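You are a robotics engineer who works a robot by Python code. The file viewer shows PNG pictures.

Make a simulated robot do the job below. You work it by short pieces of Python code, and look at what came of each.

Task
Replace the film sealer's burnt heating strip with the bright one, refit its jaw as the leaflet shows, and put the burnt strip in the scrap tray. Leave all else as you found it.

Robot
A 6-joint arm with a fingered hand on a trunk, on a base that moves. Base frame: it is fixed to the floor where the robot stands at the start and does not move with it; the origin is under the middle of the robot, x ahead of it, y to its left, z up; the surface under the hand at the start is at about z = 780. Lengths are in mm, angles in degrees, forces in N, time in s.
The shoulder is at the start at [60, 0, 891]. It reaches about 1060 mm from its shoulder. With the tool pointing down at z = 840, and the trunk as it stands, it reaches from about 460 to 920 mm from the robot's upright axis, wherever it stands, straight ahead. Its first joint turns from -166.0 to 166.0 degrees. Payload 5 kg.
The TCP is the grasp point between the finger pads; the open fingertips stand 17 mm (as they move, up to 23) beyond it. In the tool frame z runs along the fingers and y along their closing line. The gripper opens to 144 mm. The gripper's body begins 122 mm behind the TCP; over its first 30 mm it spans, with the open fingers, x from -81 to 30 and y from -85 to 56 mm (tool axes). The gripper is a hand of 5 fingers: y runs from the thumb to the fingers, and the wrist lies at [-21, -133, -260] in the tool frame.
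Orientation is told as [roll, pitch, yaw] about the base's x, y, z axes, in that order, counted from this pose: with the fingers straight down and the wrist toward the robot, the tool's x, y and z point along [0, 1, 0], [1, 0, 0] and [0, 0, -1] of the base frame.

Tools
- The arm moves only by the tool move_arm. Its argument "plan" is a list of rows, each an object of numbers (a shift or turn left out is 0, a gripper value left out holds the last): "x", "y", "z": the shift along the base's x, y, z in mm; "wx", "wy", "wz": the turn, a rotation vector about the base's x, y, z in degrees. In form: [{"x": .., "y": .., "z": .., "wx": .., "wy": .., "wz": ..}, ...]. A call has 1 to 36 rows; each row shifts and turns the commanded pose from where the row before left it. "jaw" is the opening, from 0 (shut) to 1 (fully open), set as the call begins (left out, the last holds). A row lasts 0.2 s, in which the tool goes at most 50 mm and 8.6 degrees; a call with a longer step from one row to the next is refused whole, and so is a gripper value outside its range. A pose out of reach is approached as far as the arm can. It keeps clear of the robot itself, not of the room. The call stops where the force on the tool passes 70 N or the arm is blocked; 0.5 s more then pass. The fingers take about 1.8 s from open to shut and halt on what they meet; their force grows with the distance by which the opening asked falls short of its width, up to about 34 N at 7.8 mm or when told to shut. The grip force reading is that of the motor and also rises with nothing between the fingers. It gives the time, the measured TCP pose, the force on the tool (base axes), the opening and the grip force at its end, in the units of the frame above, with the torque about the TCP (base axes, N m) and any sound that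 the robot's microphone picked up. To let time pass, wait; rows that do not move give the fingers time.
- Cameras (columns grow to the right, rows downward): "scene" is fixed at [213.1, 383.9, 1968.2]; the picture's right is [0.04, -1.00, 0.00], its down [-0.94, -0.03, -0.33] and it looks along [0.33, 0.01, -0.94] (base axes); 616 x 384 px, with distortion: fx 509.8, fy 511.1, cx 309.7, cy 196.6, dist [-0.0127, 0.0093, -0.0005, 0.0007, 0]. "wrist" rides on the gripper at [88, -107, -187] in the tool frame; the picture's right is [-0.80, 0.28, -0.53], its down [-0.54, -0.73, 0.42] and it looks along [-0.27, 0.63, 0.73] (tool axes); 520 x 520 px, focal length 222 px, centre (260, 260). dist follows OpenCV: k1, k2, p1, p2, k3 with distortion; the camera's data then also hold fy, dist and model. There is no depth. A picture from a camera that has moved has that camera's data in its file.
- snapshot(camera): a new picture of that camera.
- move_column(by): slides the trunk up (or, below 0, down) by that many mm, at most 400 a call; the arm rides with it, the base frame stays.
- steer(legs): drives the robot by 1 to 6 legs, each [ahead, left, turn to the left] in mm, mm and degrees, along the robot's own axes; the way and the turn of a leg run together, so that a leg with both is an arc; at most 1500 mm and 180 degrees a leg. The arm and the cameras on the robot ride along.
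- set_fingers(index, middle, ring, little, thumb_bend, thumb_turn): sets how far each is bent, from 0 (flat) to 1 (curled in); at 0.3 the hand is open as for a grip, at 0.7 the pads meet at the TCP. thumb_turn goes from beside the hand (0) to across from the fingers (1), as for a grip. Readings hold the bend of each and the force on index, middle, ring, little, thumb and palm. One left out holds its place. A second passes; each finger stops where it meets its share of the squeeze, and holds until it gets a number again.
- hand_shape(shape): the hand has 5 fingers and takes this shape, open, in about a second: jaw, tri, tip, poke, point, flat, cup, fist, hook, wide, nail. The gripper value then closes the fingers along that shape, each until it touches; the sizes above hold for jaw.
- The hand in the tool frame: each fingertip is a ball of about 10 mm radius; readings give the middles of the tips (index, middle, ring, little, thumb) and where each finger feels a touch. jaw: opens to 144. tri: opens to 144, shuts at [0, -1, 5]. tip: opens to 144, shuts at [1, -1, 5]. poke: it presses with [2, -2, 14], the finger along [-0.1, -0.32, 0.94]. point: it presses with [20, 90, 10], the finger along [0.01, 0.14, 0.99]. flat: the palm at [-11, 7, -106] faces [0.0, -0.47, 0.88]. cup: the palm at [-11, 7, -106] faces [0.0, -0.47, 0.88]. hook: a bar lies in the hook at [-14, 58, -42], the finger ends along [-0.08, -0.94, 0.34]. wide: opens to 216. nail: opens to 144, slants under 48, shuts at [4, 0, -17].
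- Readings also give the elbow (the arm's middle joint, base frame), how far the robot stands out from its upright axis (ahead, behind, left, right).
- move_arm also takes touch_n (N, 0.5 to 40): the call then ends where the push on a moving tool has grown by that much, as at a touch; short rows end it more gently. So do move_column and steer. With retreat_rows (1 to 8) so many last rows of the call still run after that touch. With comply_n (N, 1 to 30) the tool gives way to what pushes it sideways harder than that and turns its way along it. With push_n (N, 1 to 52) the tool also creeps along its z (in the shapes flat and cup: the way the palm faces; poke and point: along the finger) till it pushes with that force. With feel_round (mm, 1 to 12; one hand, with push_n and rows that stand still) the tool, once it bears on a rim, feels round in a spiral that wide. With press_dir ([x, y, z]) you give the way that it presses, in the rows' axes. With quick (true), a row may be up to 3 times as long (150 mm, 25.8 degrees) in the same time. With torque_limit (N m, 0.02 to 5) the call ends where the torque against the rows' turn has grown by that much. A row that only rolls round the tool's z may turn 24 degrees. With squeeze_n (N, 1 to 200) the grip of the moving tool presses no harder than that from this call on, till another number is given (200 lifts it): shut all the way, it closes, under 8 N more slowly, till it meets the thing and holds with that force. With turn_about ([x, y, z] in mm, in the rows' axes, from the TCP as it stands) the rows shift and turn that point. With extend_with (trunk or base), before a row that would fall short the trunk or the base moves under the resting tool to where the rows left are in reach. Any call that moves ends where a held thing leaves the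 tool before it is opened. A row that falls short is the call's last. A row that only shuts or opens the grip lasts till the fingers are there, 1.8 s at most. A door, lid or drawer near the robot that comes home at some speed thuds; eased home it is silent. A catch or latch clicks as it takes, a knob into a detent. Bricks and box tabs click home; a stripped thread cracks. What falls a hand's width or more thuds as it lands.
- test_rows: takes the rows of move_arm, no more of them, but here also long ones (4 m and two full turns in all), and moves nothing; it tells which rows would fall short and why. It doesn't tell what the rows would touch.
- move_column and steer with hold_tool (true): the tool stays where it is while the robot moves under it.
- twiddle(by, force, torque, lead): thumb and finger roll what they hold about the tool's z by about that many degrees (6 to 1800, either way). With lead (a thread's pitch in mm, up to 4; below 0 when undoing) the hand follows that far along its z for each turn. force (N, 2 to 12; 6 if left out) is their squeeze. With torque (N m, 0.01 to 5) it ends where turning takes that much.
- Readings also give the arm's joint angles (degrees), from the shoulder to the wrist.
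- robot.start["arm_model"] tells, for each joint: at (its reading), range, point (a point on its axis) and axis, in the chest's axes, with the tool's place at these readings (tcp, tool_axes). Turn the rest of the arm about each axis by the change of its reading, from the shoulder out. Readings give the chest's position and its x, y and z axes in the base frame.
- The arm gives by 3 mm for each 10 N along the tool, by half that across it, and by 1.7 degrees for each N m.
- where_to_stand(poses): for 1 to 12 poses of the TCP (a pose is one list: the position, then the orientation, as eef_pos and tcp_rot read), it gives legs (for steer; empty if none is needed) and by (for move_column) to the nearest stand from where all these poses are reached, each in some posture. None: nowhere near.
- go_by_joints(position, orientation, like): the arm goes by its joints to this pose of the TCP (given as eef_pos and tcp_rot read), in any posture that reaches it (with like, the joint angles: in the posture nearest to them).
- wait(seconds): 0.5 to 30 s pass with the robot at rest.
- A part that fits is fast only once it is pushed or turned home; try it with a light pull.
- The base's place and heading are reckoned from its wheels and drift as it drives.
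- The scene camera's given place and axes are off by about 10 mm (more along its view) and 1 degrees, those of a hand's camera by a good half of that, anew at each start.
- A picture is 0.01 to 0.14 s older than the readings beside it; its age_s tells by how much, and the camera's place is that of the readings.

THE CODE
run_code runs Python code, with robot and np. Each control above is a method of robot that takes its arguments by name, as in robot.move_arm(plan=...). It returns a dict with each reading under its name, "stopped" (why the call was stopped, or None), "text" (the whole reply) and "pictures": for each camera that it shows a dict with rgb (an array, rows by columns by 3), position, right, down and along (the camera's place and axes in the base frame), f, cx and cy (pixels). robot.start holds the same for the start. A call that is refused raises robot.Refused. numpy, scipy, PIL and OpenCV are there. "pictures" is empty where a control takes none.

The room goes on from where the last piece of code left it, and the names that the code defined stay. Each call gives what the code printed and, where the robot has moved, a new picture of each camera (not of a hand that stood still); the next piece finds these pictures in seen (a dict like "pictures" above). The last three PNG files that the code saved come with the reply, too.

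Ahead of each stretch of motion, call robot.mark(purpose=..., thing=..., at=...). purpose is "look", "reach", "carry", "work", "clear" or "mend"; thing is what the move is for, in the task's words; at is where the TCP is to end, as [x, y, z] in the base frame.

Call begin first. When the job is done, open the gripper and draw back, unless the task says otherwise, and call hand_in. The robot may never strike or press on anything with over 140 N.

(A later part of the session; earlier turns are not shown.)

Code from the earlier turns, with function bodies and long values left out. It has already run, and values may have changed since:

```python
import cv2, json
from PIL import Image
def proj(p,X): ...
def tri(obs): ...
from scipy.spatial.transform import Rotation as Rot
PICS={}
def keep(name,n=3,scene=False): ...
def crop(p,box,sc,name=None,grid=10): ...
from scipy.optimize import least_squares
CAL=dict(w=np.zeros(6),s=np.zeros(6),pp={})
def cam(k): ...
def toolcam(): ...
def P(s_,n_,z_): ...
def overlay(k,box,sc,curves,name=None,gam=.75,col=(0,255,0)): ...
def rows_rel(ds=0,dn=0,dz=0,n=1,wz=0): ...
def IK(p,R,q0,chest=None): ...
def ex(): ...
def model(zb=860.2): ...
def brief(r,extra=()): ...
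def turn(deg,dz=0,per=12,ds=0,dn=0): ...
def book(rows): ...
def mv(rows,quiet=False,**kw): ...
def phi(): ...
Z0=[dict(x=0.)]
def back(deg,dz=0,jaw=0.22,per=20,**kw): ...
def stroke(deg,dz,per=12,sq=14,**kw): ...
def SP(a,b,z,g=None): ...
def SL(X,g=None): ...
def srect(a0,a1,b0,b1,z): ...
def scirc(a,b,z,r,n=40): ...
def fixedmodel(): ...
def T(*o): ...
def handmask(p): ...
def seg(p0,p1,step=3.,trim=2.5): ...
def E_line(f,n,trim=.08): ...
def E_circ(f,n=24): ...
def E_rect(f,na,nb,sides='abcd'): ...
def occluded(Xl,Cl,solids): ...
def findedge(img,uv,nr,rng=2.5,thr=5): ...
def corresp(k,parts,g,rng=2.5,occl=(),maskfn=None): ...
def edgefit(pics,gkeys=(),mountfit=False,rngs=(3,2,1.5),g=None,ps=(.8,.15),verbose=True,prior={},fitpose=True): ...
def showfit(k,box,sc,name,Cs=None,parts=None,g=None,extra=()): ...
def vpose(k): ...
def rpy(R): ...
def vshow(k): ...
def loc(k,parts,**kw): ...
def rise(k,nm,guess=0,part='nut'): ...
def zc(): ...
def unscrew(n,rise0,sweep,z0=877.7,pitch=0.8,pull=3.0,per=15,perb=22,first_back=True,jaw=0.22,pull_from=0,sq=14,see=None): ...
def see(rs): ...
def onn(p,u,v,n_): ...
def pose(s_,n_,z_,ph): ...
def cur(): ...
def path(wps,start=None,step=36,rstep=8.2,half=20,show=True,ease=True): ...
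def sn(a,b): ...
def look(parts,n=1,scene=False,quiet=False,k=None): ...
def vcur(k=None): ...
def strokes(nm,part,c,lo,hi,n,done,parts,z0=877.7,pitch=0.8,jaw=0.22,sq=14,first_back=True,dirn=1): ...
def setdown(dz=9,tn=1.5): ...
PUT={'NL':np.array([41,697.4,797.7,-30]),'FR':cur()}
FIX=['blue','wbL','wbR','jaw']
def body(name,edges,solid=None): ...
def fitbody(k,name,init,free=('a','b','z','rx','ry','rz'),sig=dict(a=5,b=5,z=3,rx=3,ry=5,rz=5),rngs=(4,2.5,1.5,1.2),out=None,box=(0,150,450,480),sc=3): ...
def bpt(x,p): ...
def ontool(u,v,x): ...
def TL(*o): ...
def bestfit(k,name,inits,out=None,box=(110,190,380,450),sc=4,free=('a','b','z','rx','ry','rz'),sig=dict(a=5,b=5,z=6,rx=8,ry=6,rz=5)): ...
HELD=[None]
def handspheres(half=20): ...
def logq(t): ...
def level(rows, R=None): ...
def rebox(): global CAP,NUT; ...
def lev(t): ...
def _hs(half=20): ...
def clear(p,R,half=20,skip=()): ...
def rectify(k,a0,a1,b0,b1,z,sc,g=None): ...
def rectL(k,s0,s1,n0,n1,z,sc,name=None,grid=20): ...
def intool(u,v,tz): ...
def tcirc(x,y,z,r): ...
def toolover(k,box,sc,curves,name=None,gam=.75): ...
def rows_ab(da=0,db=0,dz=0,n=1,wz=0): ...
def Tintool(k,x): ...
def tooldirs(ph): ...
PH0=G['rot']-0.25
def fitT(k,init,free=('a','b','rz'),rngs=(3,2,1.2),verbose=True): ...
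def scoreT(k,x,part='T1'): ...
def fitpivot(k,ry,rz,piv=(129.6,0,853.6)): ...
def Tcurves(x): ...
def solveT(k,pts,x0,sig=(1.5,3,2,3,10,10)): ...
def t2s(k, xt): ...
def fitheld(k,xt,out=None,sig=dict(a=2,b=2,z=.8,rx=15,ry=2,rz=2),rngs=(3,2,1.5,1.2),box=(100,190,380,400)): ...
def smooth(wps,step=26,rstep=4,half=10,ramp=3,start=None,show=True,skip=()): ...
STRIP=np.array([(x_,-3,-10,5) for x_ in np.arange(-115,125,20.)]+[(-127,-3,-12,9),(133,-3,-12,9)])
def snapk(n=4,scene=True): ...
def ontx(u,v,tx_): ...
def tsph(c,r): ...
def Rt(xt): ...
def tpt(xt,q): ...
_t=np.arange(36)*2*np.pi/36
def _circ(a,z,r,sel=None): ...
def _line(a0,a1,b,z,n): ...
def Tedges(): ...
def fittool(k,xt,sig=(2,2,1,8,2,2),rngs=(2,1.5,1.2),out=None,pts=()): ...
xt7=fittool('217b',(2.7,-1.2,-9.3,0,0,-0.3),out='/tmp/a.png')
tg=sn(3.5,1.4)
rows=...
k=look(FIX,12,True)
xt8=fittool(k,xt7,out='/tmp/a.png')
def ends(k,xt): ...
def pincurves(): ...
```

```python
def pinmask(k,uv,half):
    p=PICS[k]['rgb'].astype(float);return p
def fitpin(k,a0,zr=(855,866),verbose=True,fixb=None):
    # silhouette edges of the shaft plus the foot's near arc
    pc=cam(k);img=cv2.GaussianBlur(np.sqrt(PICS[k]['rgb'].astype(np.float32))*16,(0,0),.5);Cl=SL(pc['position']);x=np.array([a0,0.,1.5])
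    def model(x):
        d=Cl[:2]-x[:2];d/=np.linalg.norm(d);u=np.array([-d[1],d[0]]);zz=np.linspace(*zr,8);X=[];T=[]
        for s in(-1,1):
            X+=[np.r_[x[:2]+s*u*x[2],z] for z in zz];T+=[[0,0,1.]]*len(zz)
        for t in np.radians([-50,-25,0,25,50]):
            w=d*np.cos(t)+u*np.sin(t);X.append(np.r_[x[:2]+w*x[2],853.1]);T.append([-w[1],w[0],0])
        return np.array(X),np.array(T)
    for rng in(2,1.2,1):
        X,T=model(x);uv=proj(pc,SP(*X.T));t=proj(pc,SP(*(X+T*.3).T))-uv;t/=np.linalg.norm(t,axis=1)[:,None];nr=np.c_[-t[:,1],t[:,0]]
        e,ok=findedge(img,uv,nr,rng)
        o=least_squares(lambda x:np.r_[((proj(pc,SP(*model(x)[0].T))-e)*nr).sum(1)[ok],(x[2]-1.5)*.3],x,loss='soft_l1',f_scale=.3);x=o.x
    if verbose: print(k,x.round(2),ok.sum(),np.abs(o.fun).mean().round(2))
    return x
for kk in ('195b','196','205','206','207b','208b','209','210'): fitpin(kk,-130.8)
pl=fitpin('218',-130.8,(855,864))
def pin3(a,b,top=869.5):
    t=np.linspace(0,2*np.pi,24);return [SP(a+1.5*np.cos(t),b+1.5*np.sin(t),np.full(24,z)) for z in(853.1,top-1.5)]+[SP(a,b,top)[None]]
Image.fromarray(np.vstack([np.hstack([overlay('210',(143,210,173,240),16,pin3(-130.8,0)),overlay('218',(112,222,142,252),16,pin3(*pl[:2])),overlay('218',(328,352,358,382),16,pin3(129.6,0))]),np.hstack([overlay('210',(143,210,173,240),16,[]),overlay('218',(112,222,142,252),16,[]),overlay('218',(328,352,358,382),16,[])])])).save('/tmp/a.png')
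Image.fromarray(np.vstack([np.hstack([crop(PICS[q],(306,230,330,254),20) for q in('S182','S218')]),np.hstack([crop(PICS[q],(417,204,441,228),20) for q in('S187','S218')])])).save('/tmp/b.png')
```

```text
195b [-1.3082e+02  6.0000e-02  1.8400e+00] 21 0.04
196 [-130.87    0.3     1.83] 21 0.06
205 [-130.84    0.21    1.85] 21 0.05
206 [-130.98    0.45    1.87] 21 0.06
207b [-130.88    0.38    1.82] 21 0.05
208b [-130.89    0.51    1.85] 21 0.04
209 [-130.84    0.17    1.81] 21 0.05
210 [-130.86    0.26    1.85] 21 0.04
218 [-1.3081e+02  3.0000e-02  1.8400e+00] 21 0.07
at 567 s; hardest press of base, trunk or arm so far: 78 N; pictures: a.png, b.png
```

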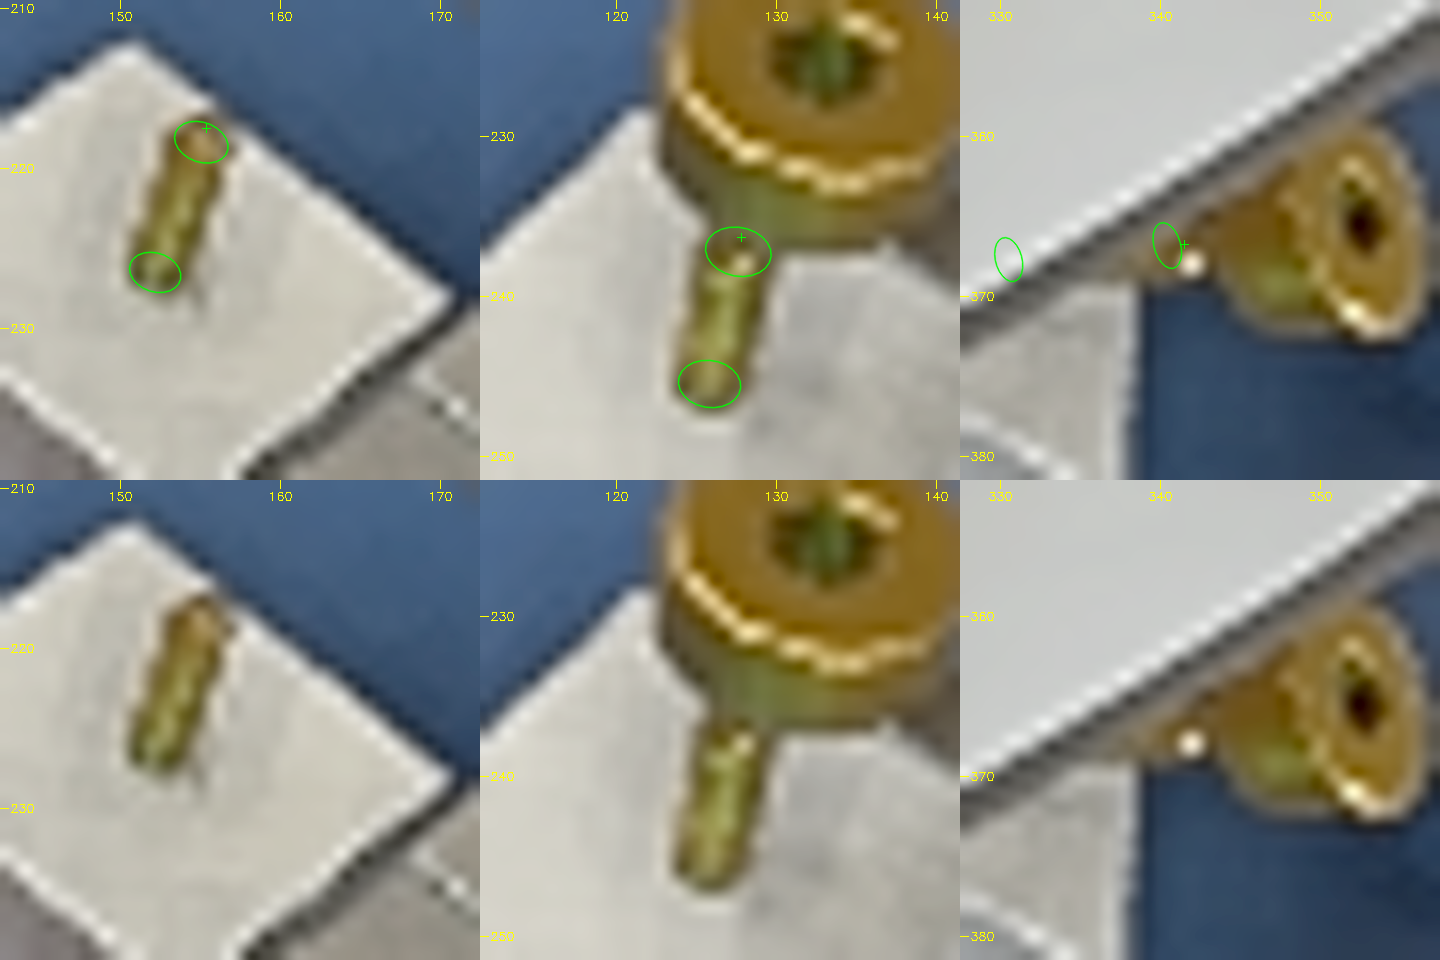

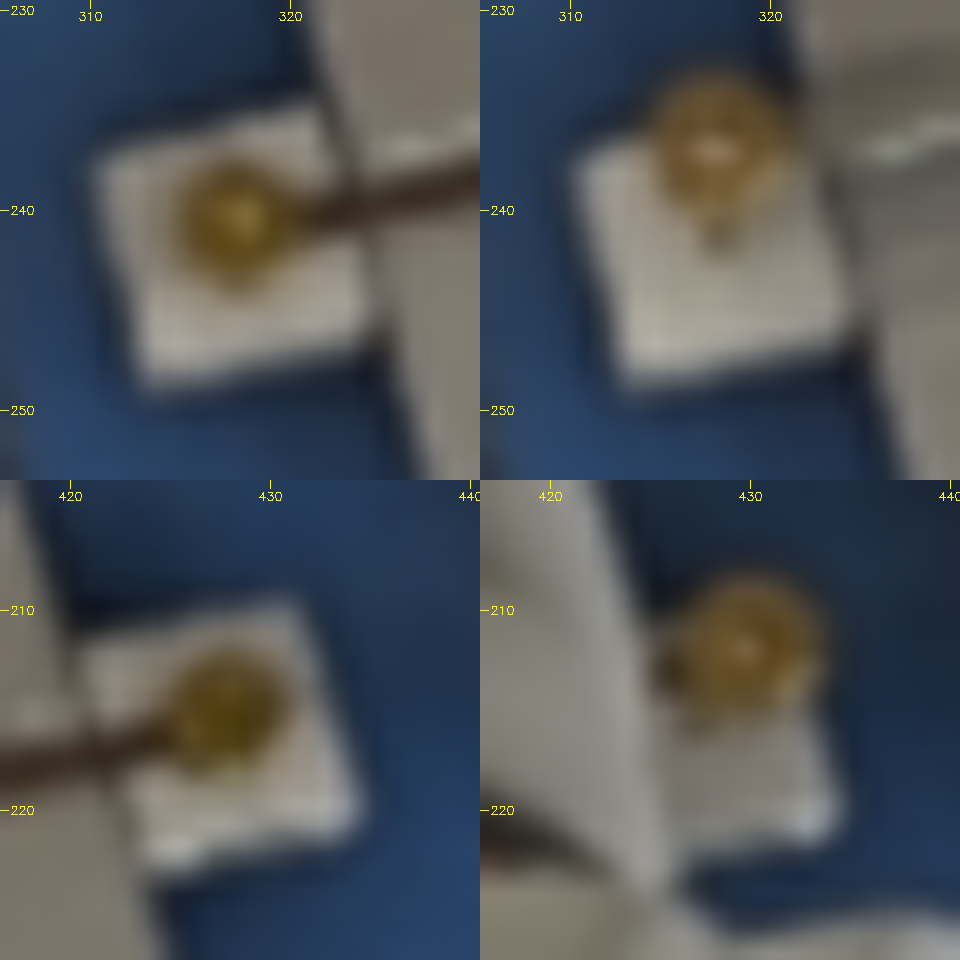

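```python
EA=130.4
def Tedges():
    return [_circ(-EA,8,7),_circ(-EA,8,2.3,slice(0,None,3)),_circ(-EA,0,7,slice(24,32)),_line(-119,-20,-3,0,30),_line(-119,-20,3,1,30),_line(22,30,-3,0,3),_line(22,30,3,1,3),_circ(EA,8,7,np.r_[0:4,22:36])]
def ends(k,xt):
    p,R=vpose(k);return np.array([SL(p+R@q) for q in tpt(xt,[[-EA,0,0],[EA,0,0]])])
xt8=fittool('218',xt8,sig=(2,2,.5,4,2,2));E=ends('218',xt8);print(E.round(2))
PIN=np.array([[-130.8,0.1],[130.0,0.0]])
def corr_ends(E,gain=1):
    e=(PIN-E[:,:2])*gain;return e[:,0].mean(),e[:,1].mean(),np.degrees((e[1,1]-e[0,1])/260.8)
da,db,dw=corr_ends(E);print(da,db,dw)
r=mv(rows_ab(da,db,-0.5,2,dw)+Z0)
def check(xt,n=12,out=True):
    k=look(FIX,n,True);xt=fittool(k,xt,sig=(2,2,.5,4,2,2),rngs=(3,2,1.5,1.2),out='/tmp/a.png' if out else None);E=ends(k,xt);print(E.round(2));return k,xt,E
k,xt9,E=check(xt8);fitpin(k,-130.8,(855,862))
```

```text
tool pose [ 3.26 -0.52 -8.58  0.98 -0.89 -1.37] sd [0.3  0.27 0.42 0.88 0.31 0.18] ends [[133.2, 2.6, -6.6], [-126.7, -3.6, -10.6]]
[[-1.3078e+02  4.9900e+00  8.7250e+02]
 [ 1.2994e+02  5.0000e-01  8.7662e+02]]
0.019383723487152338 -2.694084394221039 0.9651044881175608
t 567.8 L [-80.8 577.2 866.3] rot [-0.1, -0.1, 17.0] F [-0.9  0.6  1. ] M [ 0.04 -0.01 -0.01] open 0.0 ff 5.9 7.8 tips [4.3, 8.2, -15.9] [3.3, -10.8, -18.2]
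   + touch [[2.7, 2.5, -9.8], None, None, None, [4.5, -3.4, -10.1]]
219 vision [3.060e+00 5.300e-01 8.653e+02] [-0.14 -0.04  1.21] read [  4.   -1.1 866.3] [-0.1 -0.1  1.2]
tool pose [ 3.42 -0.38 -8.43  1.4  -1.01 -1.43] sd [0.31 0.27 0.42 0.86 0.32 0.18] ends [[133.4, 2.9, -6.1], [-126.5, -3.6, -10.7]]
[[-1.3075e+02  5.9000e-01  8.7110e+02]
 [ 1.3000e+02 -4.5000e-01  8.7633e+02]]
219 [-130.96    0.19    1.88] 21 0.11
at 568 s; hardest press of base, trunk or arm so far: 78 N; pictures: scene, wrist, a.png
```

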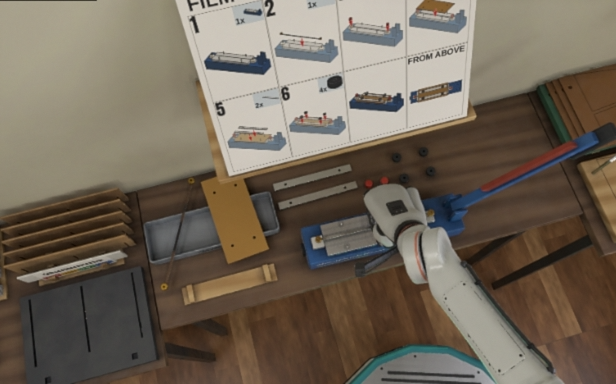

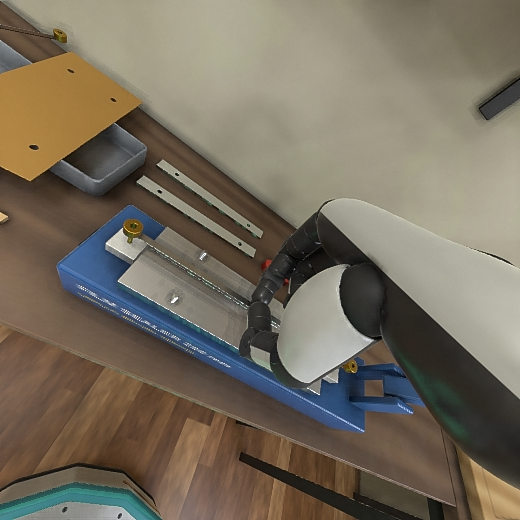

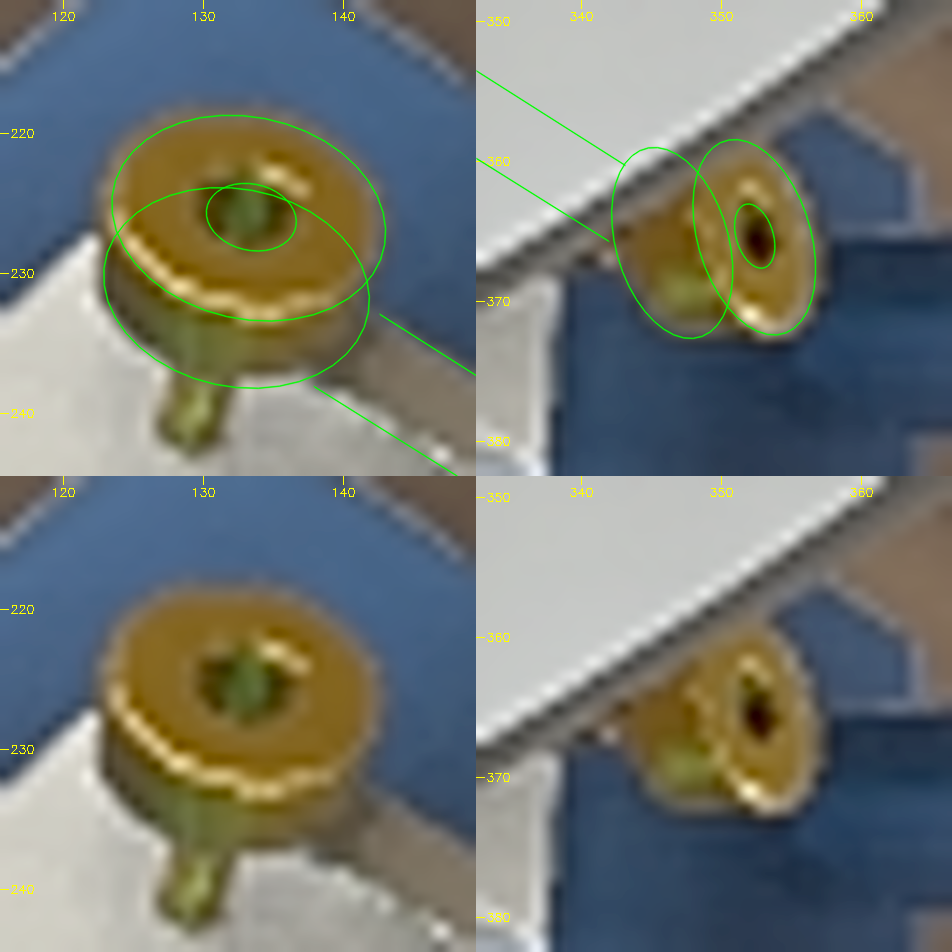

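```python
def yel(k,u,v,r=5.5):
    im=PICS[k]['rgb'].astype(float);y=np.clip((im[...,0]-im[...,2])/(im[...,0]+im[...,2]+20)-0.14,0,None)
    Y,X=np.mgrid[:im.shape[0],:im.shape[1]]
    for i in range(4):
        w=y*(np.hypot(X-u,Y-v)<r);u,v=(w*X).sum()/w.sum(),(w*Y).sum()/w.sum()
    return np.array([u,v])
refL=np.mean([yel(q,317.5,240.7,4.2) for q in('S182','S179')],0);refR=yel('S187',427.9,215,4.2)
pS=cam('S219');oL=refL-proj(pS,SP(-130.8,0.1,859))[0];oR=refR-proj(pS,SP(130,0,859))[0];print(refL,refR,oL,oR)
for kk,hl,hr in(('218',(133.0,225.5),(352.6,365.4)),('219',(133.0,225.5),(352.6,365.4))):
    uL=yel('S'+kk,317.3,238,4.2);uR=yel('S'+kk,429.9,212,4.2)
    XL,r1=tri([(cam(kk),*hl),(pS,*(uL-oL+[0,-0.28]))]);XR,r2=tri([(cam(kk),*hr),(pS,*(uR-oR+[0.2,-0.28]))])
    print(kk,uL.round(2),uR.round(2),(SL(XL)-[0,0,8]).round(1),(SL(XR)-[0,0,8]).round(1),r1,r2)
xt10=fittool('219',xt9,sig=(2,2,1.5,4,2,2),pts=[((-EA,0,8),(133.0,225.5)),((EA,0,8),(352.6,365.4))]*3,out='/tmp/a.png');print(ends('219',xt10).round(2))
Image.fromarray(np.vstack([np.hstack([crop(PICS[q],(306,230,330,254),20) for q in('S182','S219')]),np.hstack([crop(PICS[q],(417,204,441,228),20) for q in('S187','S219')])])).save('/tmp/b.png')
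```

```text
[317.60081477 240.78428962] [427.4420463  215.38783761] [0.57085662 0.30275807] [-0.6897023   0.78772904]
218 [317.55 237.01] [429.66 212.14] [-130.4    3.3  875.1] [1.299e+02 5.000e-01 8.764e+02] [array([-0.2,  0. ]), array([ 0., -0.])] [array([0., 0.]), array([-0., -0.])]
219 [318.05 238.97] [430.07 212.55] [-130.4   -0.9  873.5] [ 1.308e+02 -2.000e-01  8.755e+02] [array([-0.,  0.]), array([ 0., -0.])] [array([0. , 0.2]), array([-0. , -0.1])]
tool pose [ 3.69 -0.22 -8.12  0.97 -1.23 -1.56] sd [0.45 0.38 0.65 0.78 0.48 0.28] ends [[133.6, 3.3, -5.3], [-126.2, -3.8, -10.9]]
[[-1.3101e+02  1.0400e+00  8.7030e+02]
 [ 1.2971e+02 -5.8000e-01  8.7652e+02]]
at 568 s; hardest press of base, trunk or arm so far: 78 N; pictures: a.png, b.png
```

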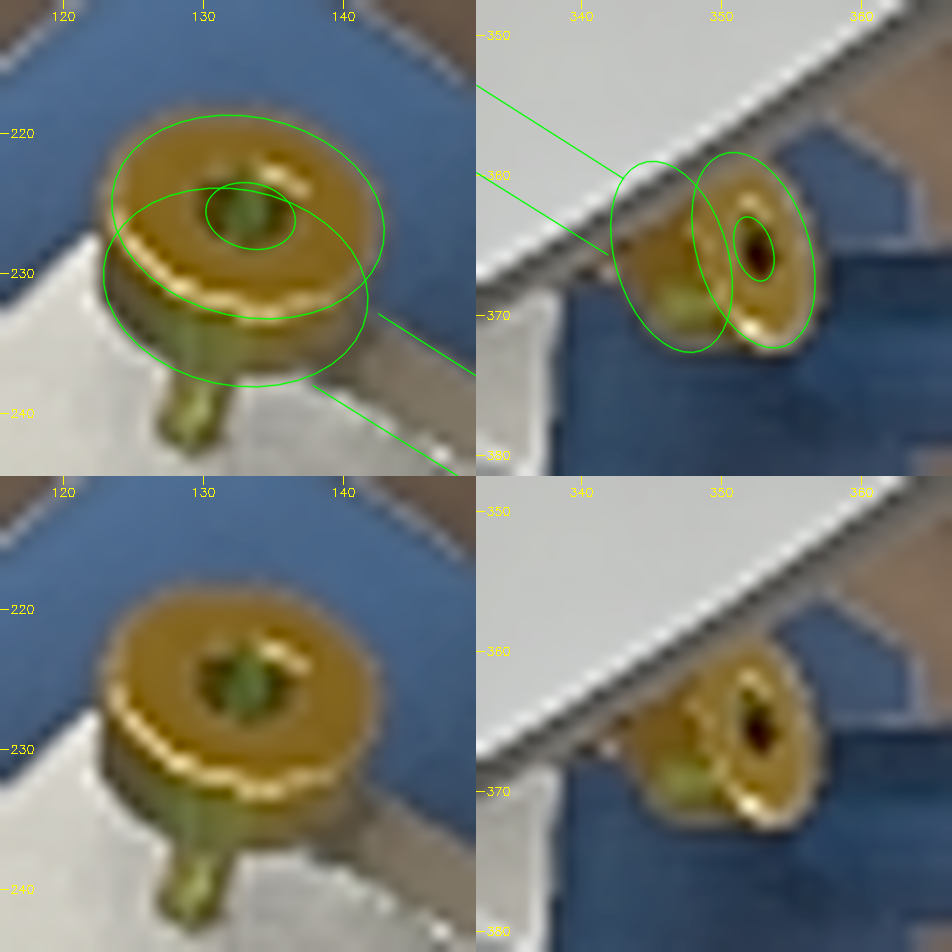

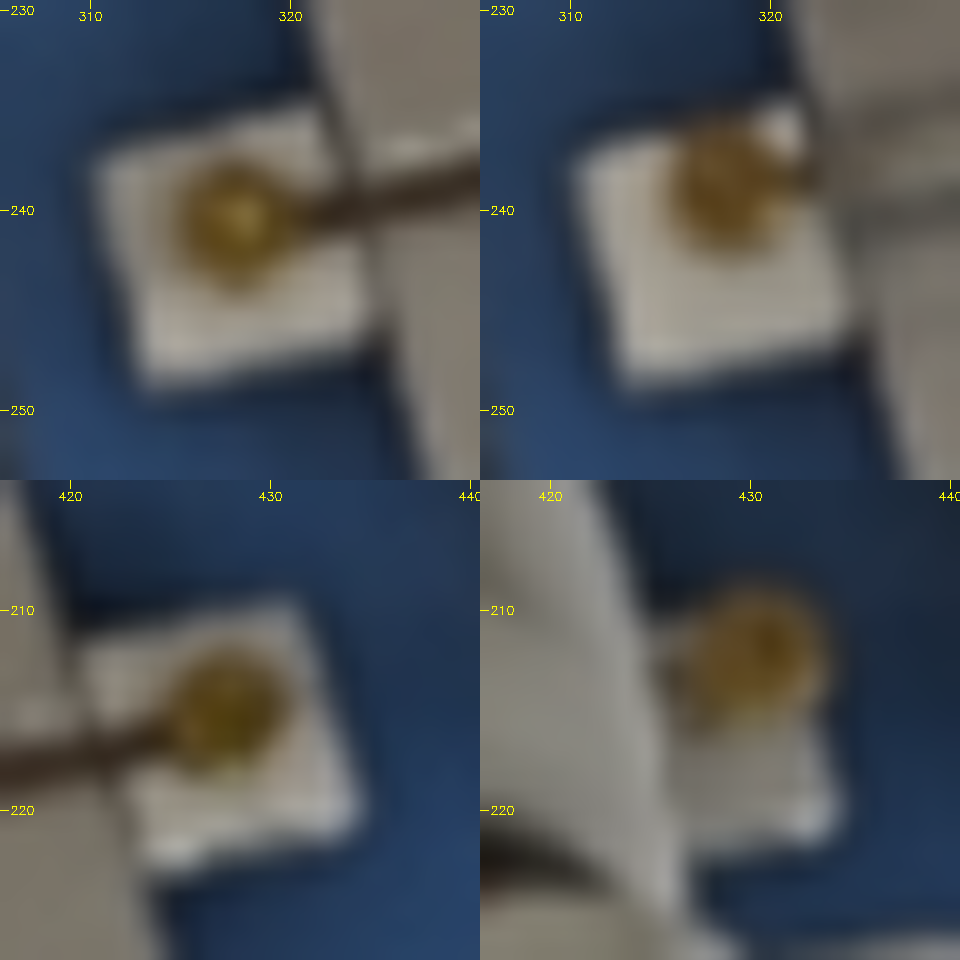

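```python
robot.mark(purpose='work',thing='bright heating strip',at=P(*sn(3,0.8),849).round(1).tolist())
r=mv(rows_ab(-0.4,0.4,-1.5,1)+rows_ab(0,0,-8,5),touch_n=2.5)
xt10=np.array([3.2,-1.0,-9.2,1,-0.45,-1.1])
k,xt11,E=check(xt10)
```

```text
t 569.3 L [-81.5 577.5 857.7] rot [-0.2, 0.0, 16.9] F [ 0.   0.  -0.5] M [ 0.01 -0.01  0.02] open 0.0 ff 6.3 8.2 tips [4.3, 8.2, -15.9] [3.3, -10.8, -18.2]
   + touch [[3.1, 2.0, -9.8], None, None, None, [5.5, -2.8, -10.1]]
220 vision [3.0000e+00 2.5000e-01 8.5555e+02] [-0.12  0.03  1.2 ] read [ 3.200e+00 -8.000e-01  8.577e+02] [-0.2  0.   1.1]
tool pose [ 2.82 -0.86 -9.32 -0.22 -0.33 -1.26] sd [0.28 0.26 0.41 0.85 0.29 0.17] ends [[132.8, 2.0, -8.6], [-127.1, -3.7, -10.1]]
[[-1.3021e+02 -5.3000e-01  8.6382e+02]
 [ 1.3058e+02 -8.0000e-01  8.6590e+02]]
at 569 s; hardest press of base, trunk or arm so far: 78 N; pictures: scene, wrist, a.png
```

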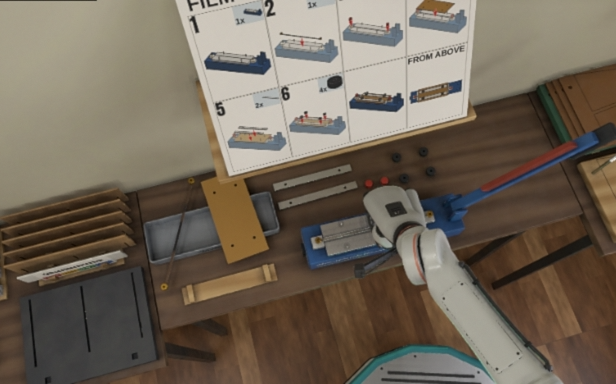

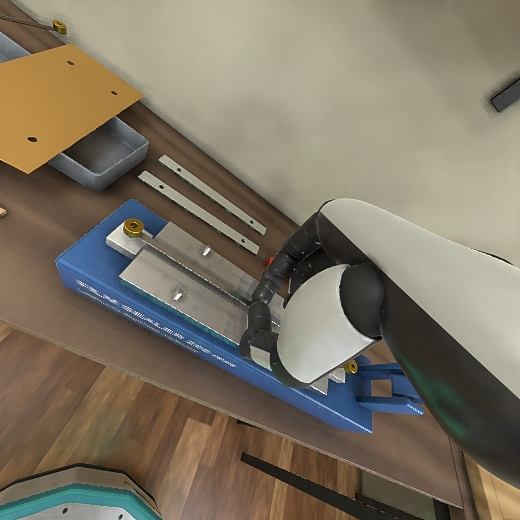

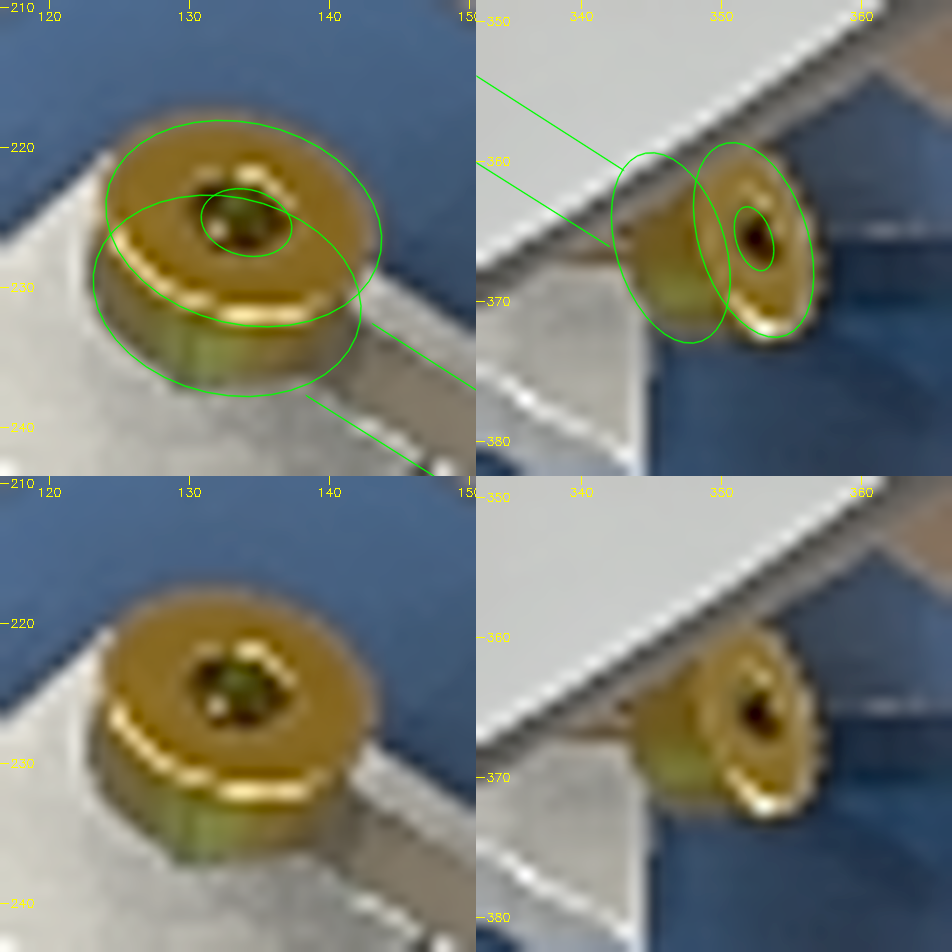

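```python
r=mv(rows_ab(0,0,-7.5,4),touch_n=2)
k,xt12,E=check(xt11,4)
robot.mark(purpose='clear',thing='bright heating strip',at=P(*sn(3,10),880).round(1).tolist())
r=mv(rows_rel(0,0,0.8,1)+Z0*2,jaw=0.11)
HELD[0]=None
k=look(FIX,8,True)
xS=fitT(k,(-0.4,0,853.1,0,0,0),free=('a','b','z','ry','rz'))
Image.fromarray(np.hstack([overlay(k,(110,205,170,265),11,pin3(-130.8,0.1)),overlay(k,(310,340,370,400),11,pin3(130,0))])).save('/tmp/b.png')
```

```text
t 570.9 L [-82.1 577.8 849.3] rot [-0.1, -0.1, 16.9] F [1.2 0.6 0.5] M [-0.02  0.04 -0.01] open 0.0 ff 6.7 8.1 tips [4.3, 8.2, -15.9] [3.3, -10.8, -18.2]
   STOP stopped in row 4: the force on the tool changed by as much as was asked; the commanded pose now lies on the row's line, as far along as the tool got
   + touch [[3.3, 2.1, -10.4], None, None, None, [3.8, -3.3, -9.6]]
221 vision [1.9800e+00 3.4000e-01 8.4888e+02] [-0.09 -0.01  1.19] read [ 2.600e+00 -5.000e-01  8.493e+02] [-0.1 -0.1  1.1]
tool pose [ 3.41 -0.88 -8.9  -4.31 -0.69 -1.61] sd [0.31 0.27 0.41 0.93 0.31 0.19] ends [[133.4, 2.8, -7.3], [-126.5, -4.5, -10.5]]
[[-1.3181e+02  3.6000e-01  8.5598e+02]
 [ 1.2895e+02 -1.5800e+00  8.5955e+02]]
t 572.8 L [-81.5 578.4 849.8] rot [-0.2, -0.1, 16.9] F [-0.1  0.   0.3] M [-0.    0.03  0.  ] open 16.3 ff 0.0 0.0 tips [4.3, 19.4, -16.2] [3.0, -20.5, -17.9]
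222 vision [2.3600e+00 7.3000e-01 8.5004e+02] [-0.02  0.06  1.23] read [  3.2   0.  849.8] [-0.2 -0.1  1.1]
{'Ta': (np.float64(-2.24), np.float64(0.62)), 'Tb': (np.float64(1.77), np.float64(1.34)), 'Tz': (np.float64(853.49), np.float64(2.38)), 'Try': (np.float64(-2.65), np.float64(1.14)), 'Trz': (np.float64(-0.77), np.float64(0.66))}
222 n 97 mad 0.32 [-0.1  -0.45 -0.28 -0.02  0.12  0.1 ]
at 573 s; hardest press of base, trunk or arm so far: 78 N; pictures: scene, wrist, a.png, b.png
```

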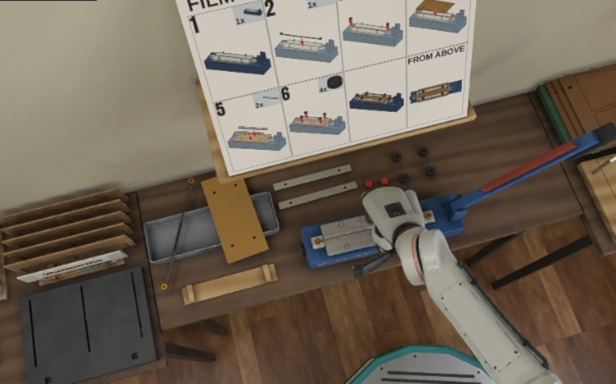

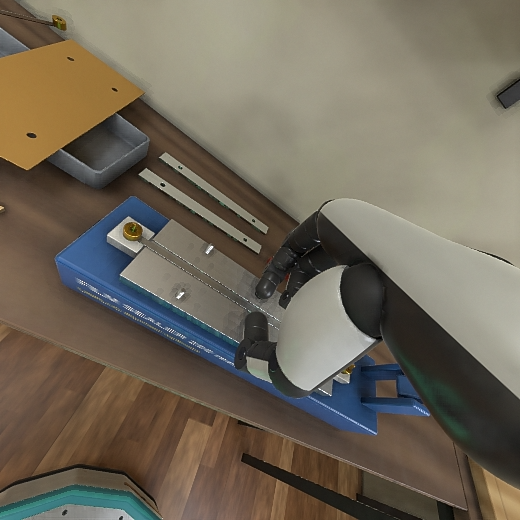

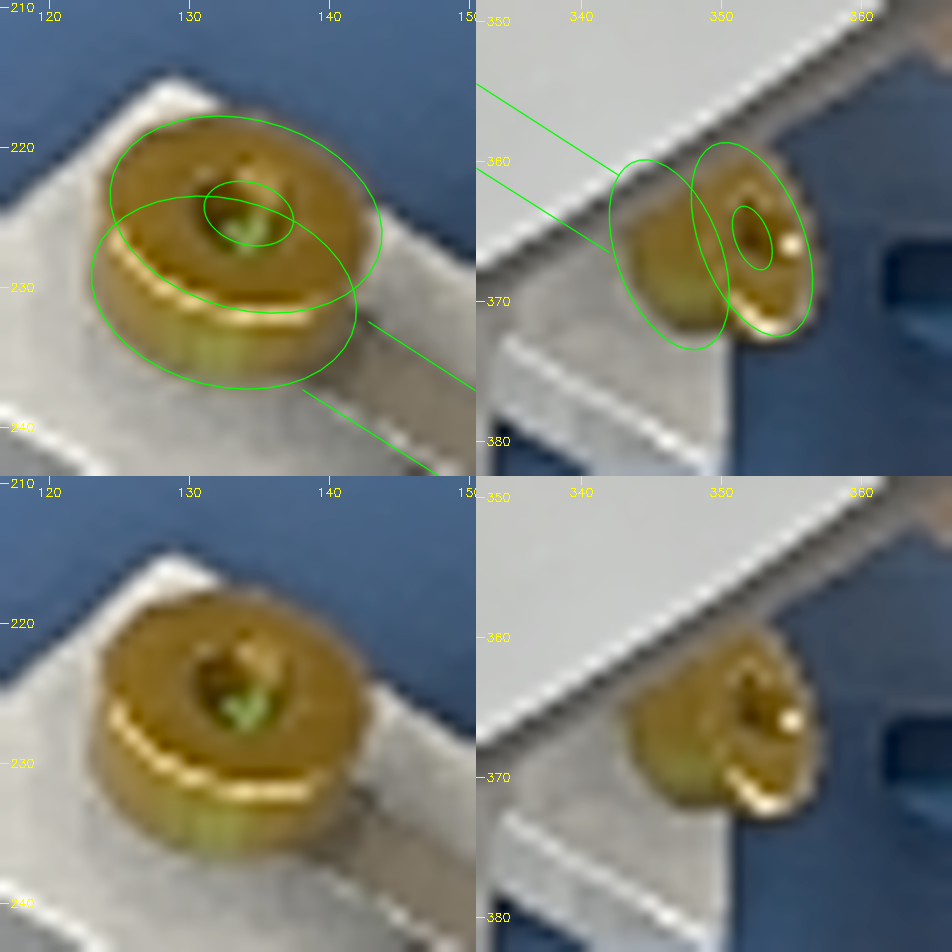

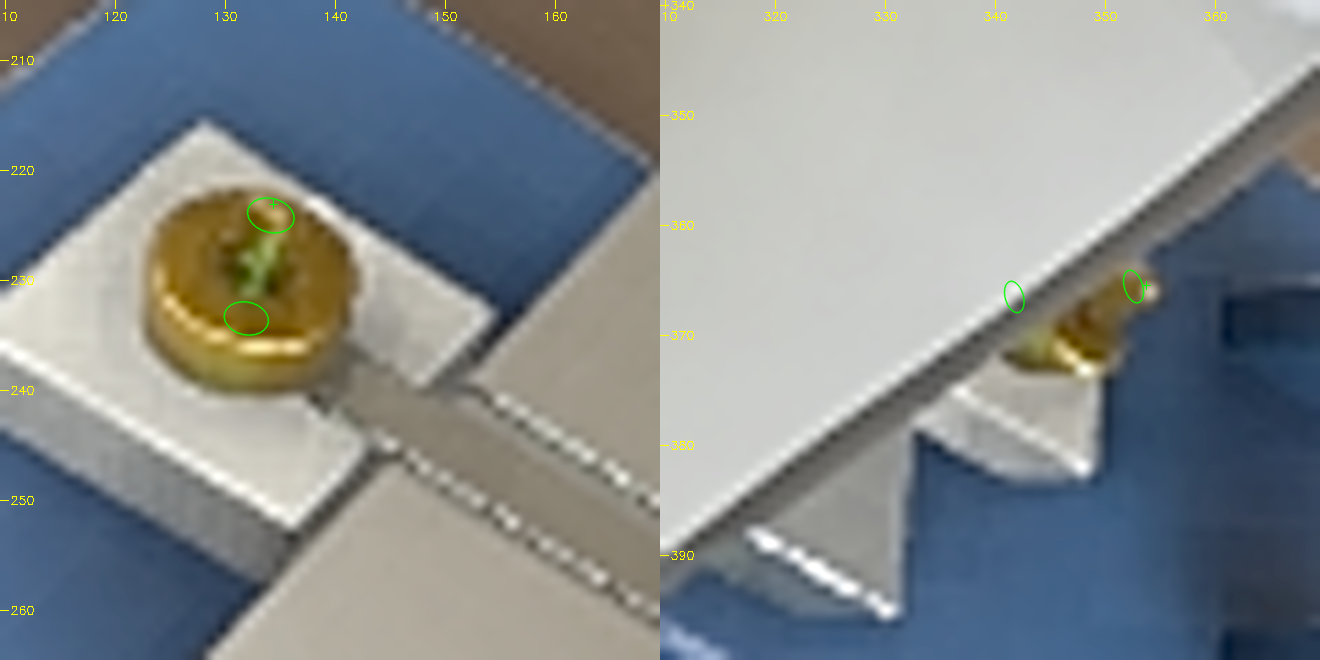

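```python
tx,ty=tooldirs(-1);tg=PUT['capL']-3.7*tx+1.8*ty
robot.mark(purpose='reach',thing='left red cap',at=P(*tg,774.5).round(1).tolist())
c=cur()
rows=path([(c[0],c[1]+2,868,c[3]),(-70,630,880,-1),(-52,692,848,-1),(tg[0],tg[1]-1,815,-1),(*tg,797,-1)],half=24)
r=mv(level(rows)+Z0,jaw=0.19)
k=look(FIX,6)
def captool(k,xt,r=8.75,h=15.2,sig=(3,3,.5,.01,.01),out=None,top=slice(None),rngs=(4,2.5,1.5,1.2),bot=slice(17,28),sides=True,mask=True):
    # xt: centre of the top face in the tool frame, tilt about tool x, y
    tc=toolcam();img=cv2.GaussianBlur(np.sqrt(PICS[k]['rgb'].astype(np.float32))*16,(0,0),.5);x0=np.array(xt,float);xt=x0.copy()
    im=PICS[k]['rgb'].astype(float)
    t=np.arange(36)*2*np.pi/36
    def model(x):
        R=Rot.from_euler('xy',x[3:5],degrees=True).as_matrix();d=(tc['position']-x[:3])@R;a0=np.arctan2(d[1],d[0])
        c=lambda tt,z:(np.c_[r*np.cos(tt),r*np.sin(tt),np.full(len(tt),z)],np.c_[-np.sin(tt),np.cos(tt),0*tt])
        E=[c(t,0.3),c(a0+np.radians(np.arange(-80,81,10)),h-.3)]
        for s in(-1,1):
            a=a0+s*np.arccos(r/np.hypot(d[0],d[1]));zz=np.linspace(2,h-2,5);E.append((np.c_[np.full(5,r*np.cos(a)),np.full(5,r*np.sin(a)),zz],np.tile([0,0,1.],(5,1))))
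        return np.vstack([e[0] for e in E])@R.T+x[:3],np.vstack([e[1] for e in E])@R.T
    tips=PICS[k]['tips']
    for rng in rngs:
        X,T=model(xt);uv=proj(tc,X);tt=proj(tc,X+T*.3)-uv;tt/=np.linalg.norm(tt,axis=1)[:,None];nr=np.c_[-tt[:,1],tt[:,0]]
        e,ok=findedge(img,uv,nr,rng)
        if mask:
            D=X-tc['position'];Ln=np.linalg.norm(D,axis=1);D/=Ln[:,None]
            for off in ((0,0,0),(0,-10,-6),(0,-20,-12)):
                w=tips[4]+off-tc['position'];ok&=np.linalg.norm(w-(D@w)[:,None]*D,axis=1)>11.3
        def f(x):
            d=((proj(tc,model(x)[0])-e)*nr).sum(1)[ok]/.35
            return np.r_[np.sign(d)*np.sqrt(np.log1p(d*d))*.6,(x-x0)/sig]
        o=least_squares(f,xt);xt=o.x
    R=Rot.from_euler('xy',xt[3:5],degrees=True).as_matrix();bt=xt[:3]+R@[0,0,h]
    print('top',xt.round(2),'bottom',bt.round(2),'sd',np.sqrt(np.diag(np.linalg.inv(o.jac.T@o.jac))).round(2),'n',ok.sum())
    if out:
        u=np.round(proj(tc,(xt[:3]+bt)/2)[0]).astype(int);box=(u[0]-20,u[1]-20,u[0]+20,u[1]+20);X=model(xt)[0]
        Image.fromarray(np.hstack([toolover(k,box,16,[X[:36],X[36:53],X[53:58],X[58:]]),toolover(k,box,16,[])])).save(out)
    return xt,bt
def totool(k,X):
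    p,R=vpose(k);return (X-p)@R
ct,cb=captool(k,np.r_[totool(k,P(*PUT['capL'],795.2)),0,0],out='/tmp/a.png')
```

```text
7 rows; clearance {'base': 13, 'jaw': 0, 'studs': -10, 'table': 23, 'pcapL': 13, 'pcapR': 28}
t 575.7 L [-46.6 706.6 799. ] rot [-0.2, -0.1, 17.0] F [-0.4  0.   0.8] M [0.02 0.02 0.02] open 25.0 ff 0.0 0.0 tips [2.7, 22.7, -15.7] [3.5, -25.3, -16.9]
223 vision [ 34.45 129.16 797.8 ] [-0.18  0.03  1.2 ] read [ 34.2 129.2 799. ] [-0.2 -0.1  1.2]
top [ 2.09  0.11  2.56 -0.   -0.  ] bottom [ 2.09  0.11 17.76] sd [0.24 0.31 0.49 0.01 0.01] n 45
at 576 s; hardest press of base, trunk or arm so far: 78 N; pictures: scene, wrist, a.png
```

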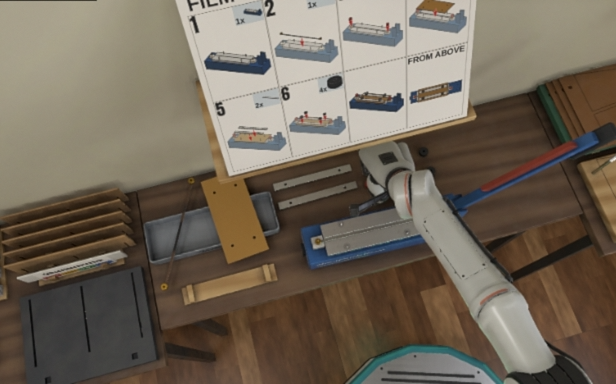

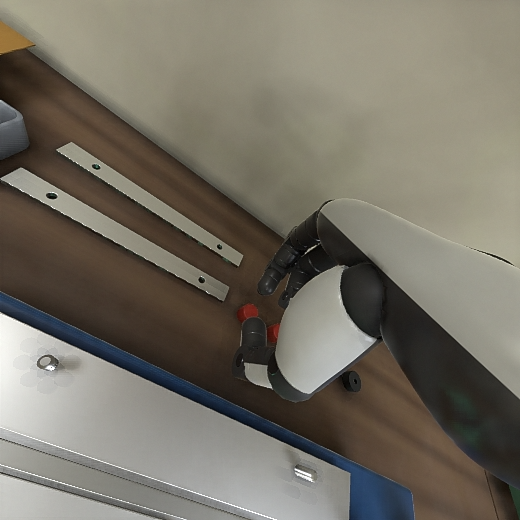

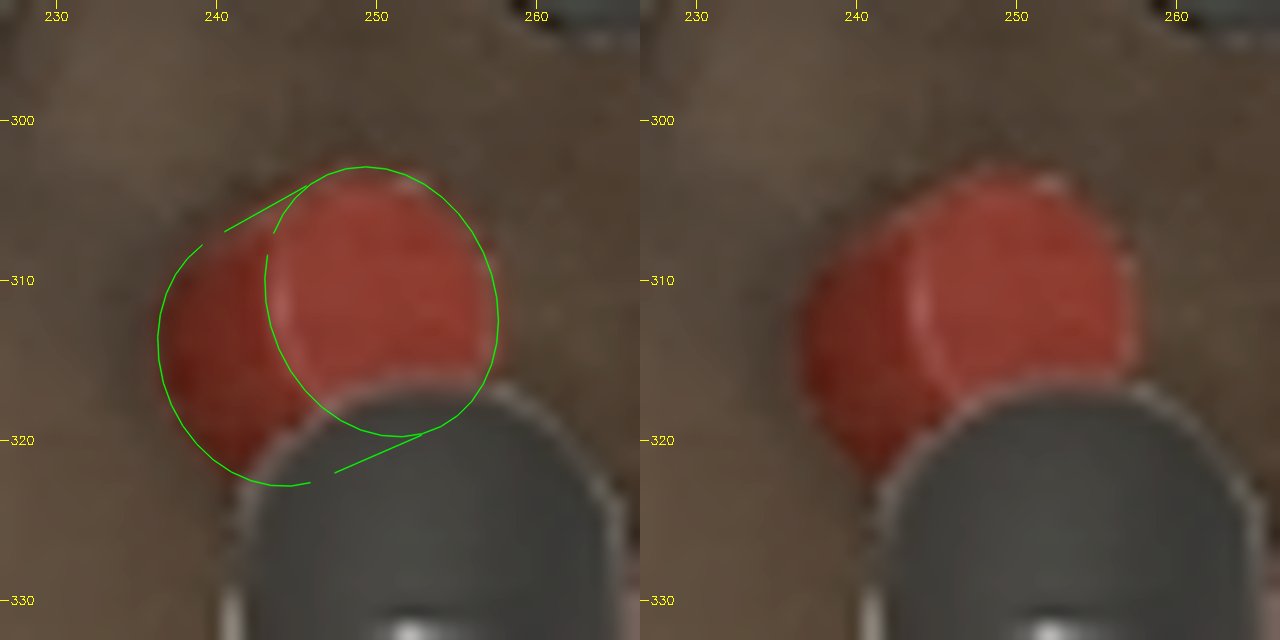

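```python
def rows_tool(dx,dy,dz,n=1,wz=0):
    tx,ty=tooldirs(cur()[3]);d=dx*tx+dy*ty;return rows_rel(d[0],d[1],dz,n,wz)
r=mv(rows_tool(ct[0]-3.7,ct[1]+1.8,-5,1)+rows_rel(0,0,-15,3)+rows_rel(0,0,-3.3,2),touch_n=1.5)
k=look(FIX,6)
ct,cb=captool(k,np.r_[3.7,-1.8,vcur()[2]-795.2,0,0],out='/tmp/a.png')
```

```text
t 577.3 L [-46.2 710.1 774.8] rot [-0.2, 0.0, 17.0] F [-0.1 -0.2 -1. ] M [0.   0.01 0.  ] open 25.0 ff 0.3 0.1 tips [3.0, 22.6, -16.5] [3.5, -25.3, -16.9]
224 vision [ 33.91 132.35 774.63] [-0.14  0.12  1.19] read [ 34.5 132.7 774.8] [-0.2  0.   1.2]
top [  3.    -3.31 -20.58   0.    -0.  ] bottom [ 3.   -3.31 -5.38] sd [0.26 0.31 0.48 0.01 0.01] n 54
at 577 s; hardest press of base, trunk or arm so far: 78 N; pictures: scene, wrist, a.png
```

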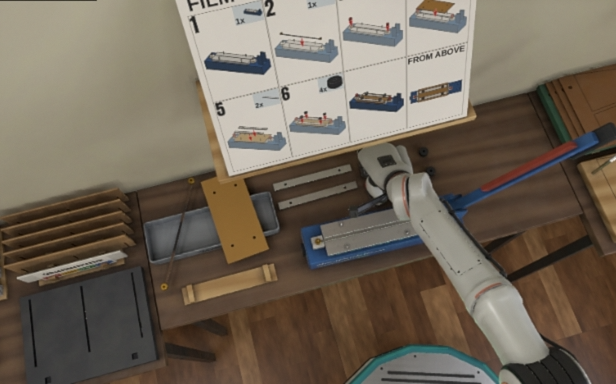

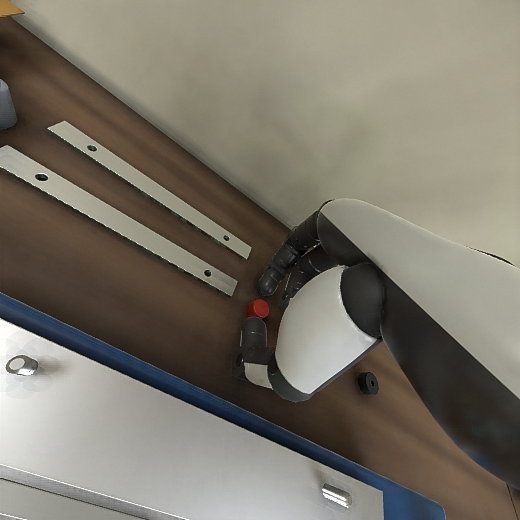

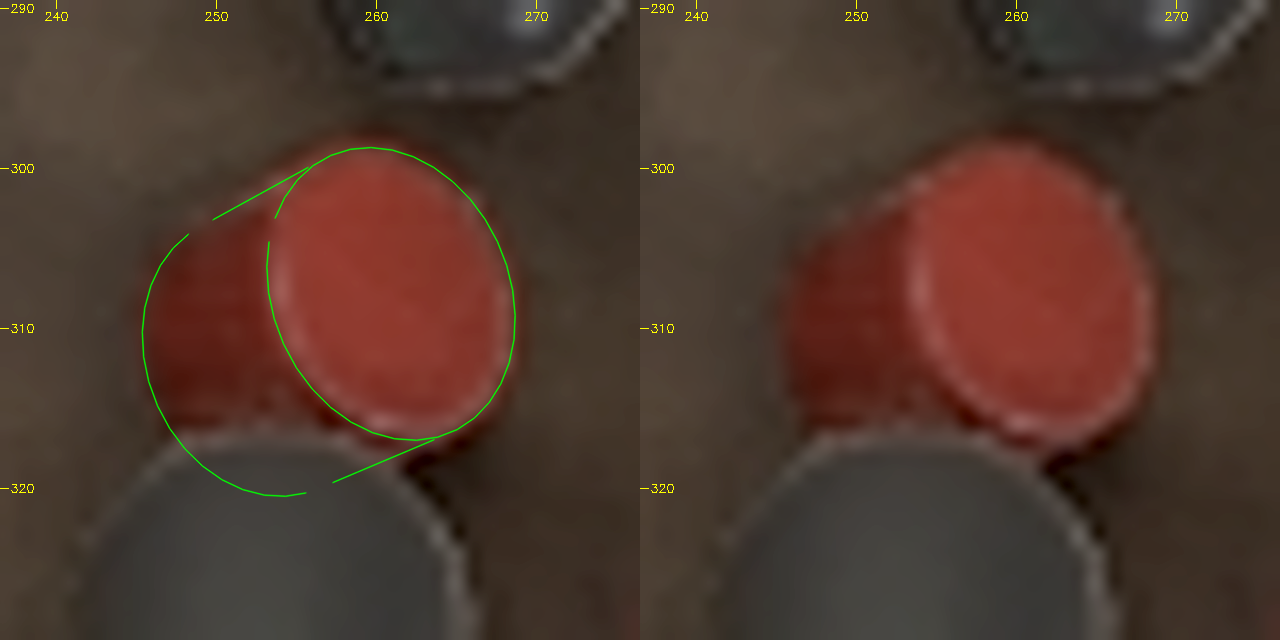

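```python
r=mv(rows_tool(-0.4,-1.3,0,1)+Z0*5,jaw=0,squeeze_n=12)
k=look(FIX,6)
ct1,cb1=captool(k,np.r_[3.4,-2,vcur()[2]-795.2,0,0],sig=(3,3,.4,4,4),out='/tmp/a.png')
robot.mark(purpose='carry',thing='left red cap',at=P(*sn(-127,2),856).round(1).tolist())
r=mv(rows_rel(0,0,6,1)+rows_rel(0,0,14,1))
k=look(FIX,6)
ct2,cb2=captool(k,ct1,sig=(3,3,.4,4,4),out='/tmp/b.png')
```

```text
t 578.9 L [-44.1 707.4 774.9] rot [-0.2, 0.0, 17.0] F [0.  0.2 0.4] M [ 0.03  0.   -0.06] open 12.8 ff 9.1 9.0 tips [3.7, 15.2, -16.1] [3.0, -18.3, -19.3]
   + touch [[4.8, 7.5, -15.5], None, None, None, [5.4, -10.2, -17.9]]
225 vision [ 35.91 131.69 774.47] [-0.13  0.04  1.19] read [ 36.6 130.1 774.9] [-0.2  0.   1.2]
top [  5.16   0.42 -20.77   0.95  -1.35] bottom [ 4.81  0.17 -5.57] sd [0.28 0.34 0.39 1.9  1.4 ] n 45
t 580.2 L [-44.5 707.1 793.9] rot [-0.1, 0.0, 17.0] F [0.  0.7 0.7] M [ 0.    0.   -0.01] open 0.0 ff 0.0 0.0 tips [5.0, 8.5, -15.6] [3.7, -10.0, -18.2]
   STOP stopped in row 2: the held thing left the tool; the commanded pose is now the measured one
226 vision [ 36.62 131.14 794.54] [-0.14  0.03  1.18] read [ 36.3 129.8 793.9] [-0.1  0.   1.2]
top [  6.59  -1.18 -20.74   0.43  -5.33] bottom [ 5.18 -1.29 -5.61] sd [0.31 0.52 0.4  3.67 2.85] n 19
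at 580 s; hardest press of base, trunk or arm so far: 78 N; pictures: scene, wrist, a.png, b.png
```

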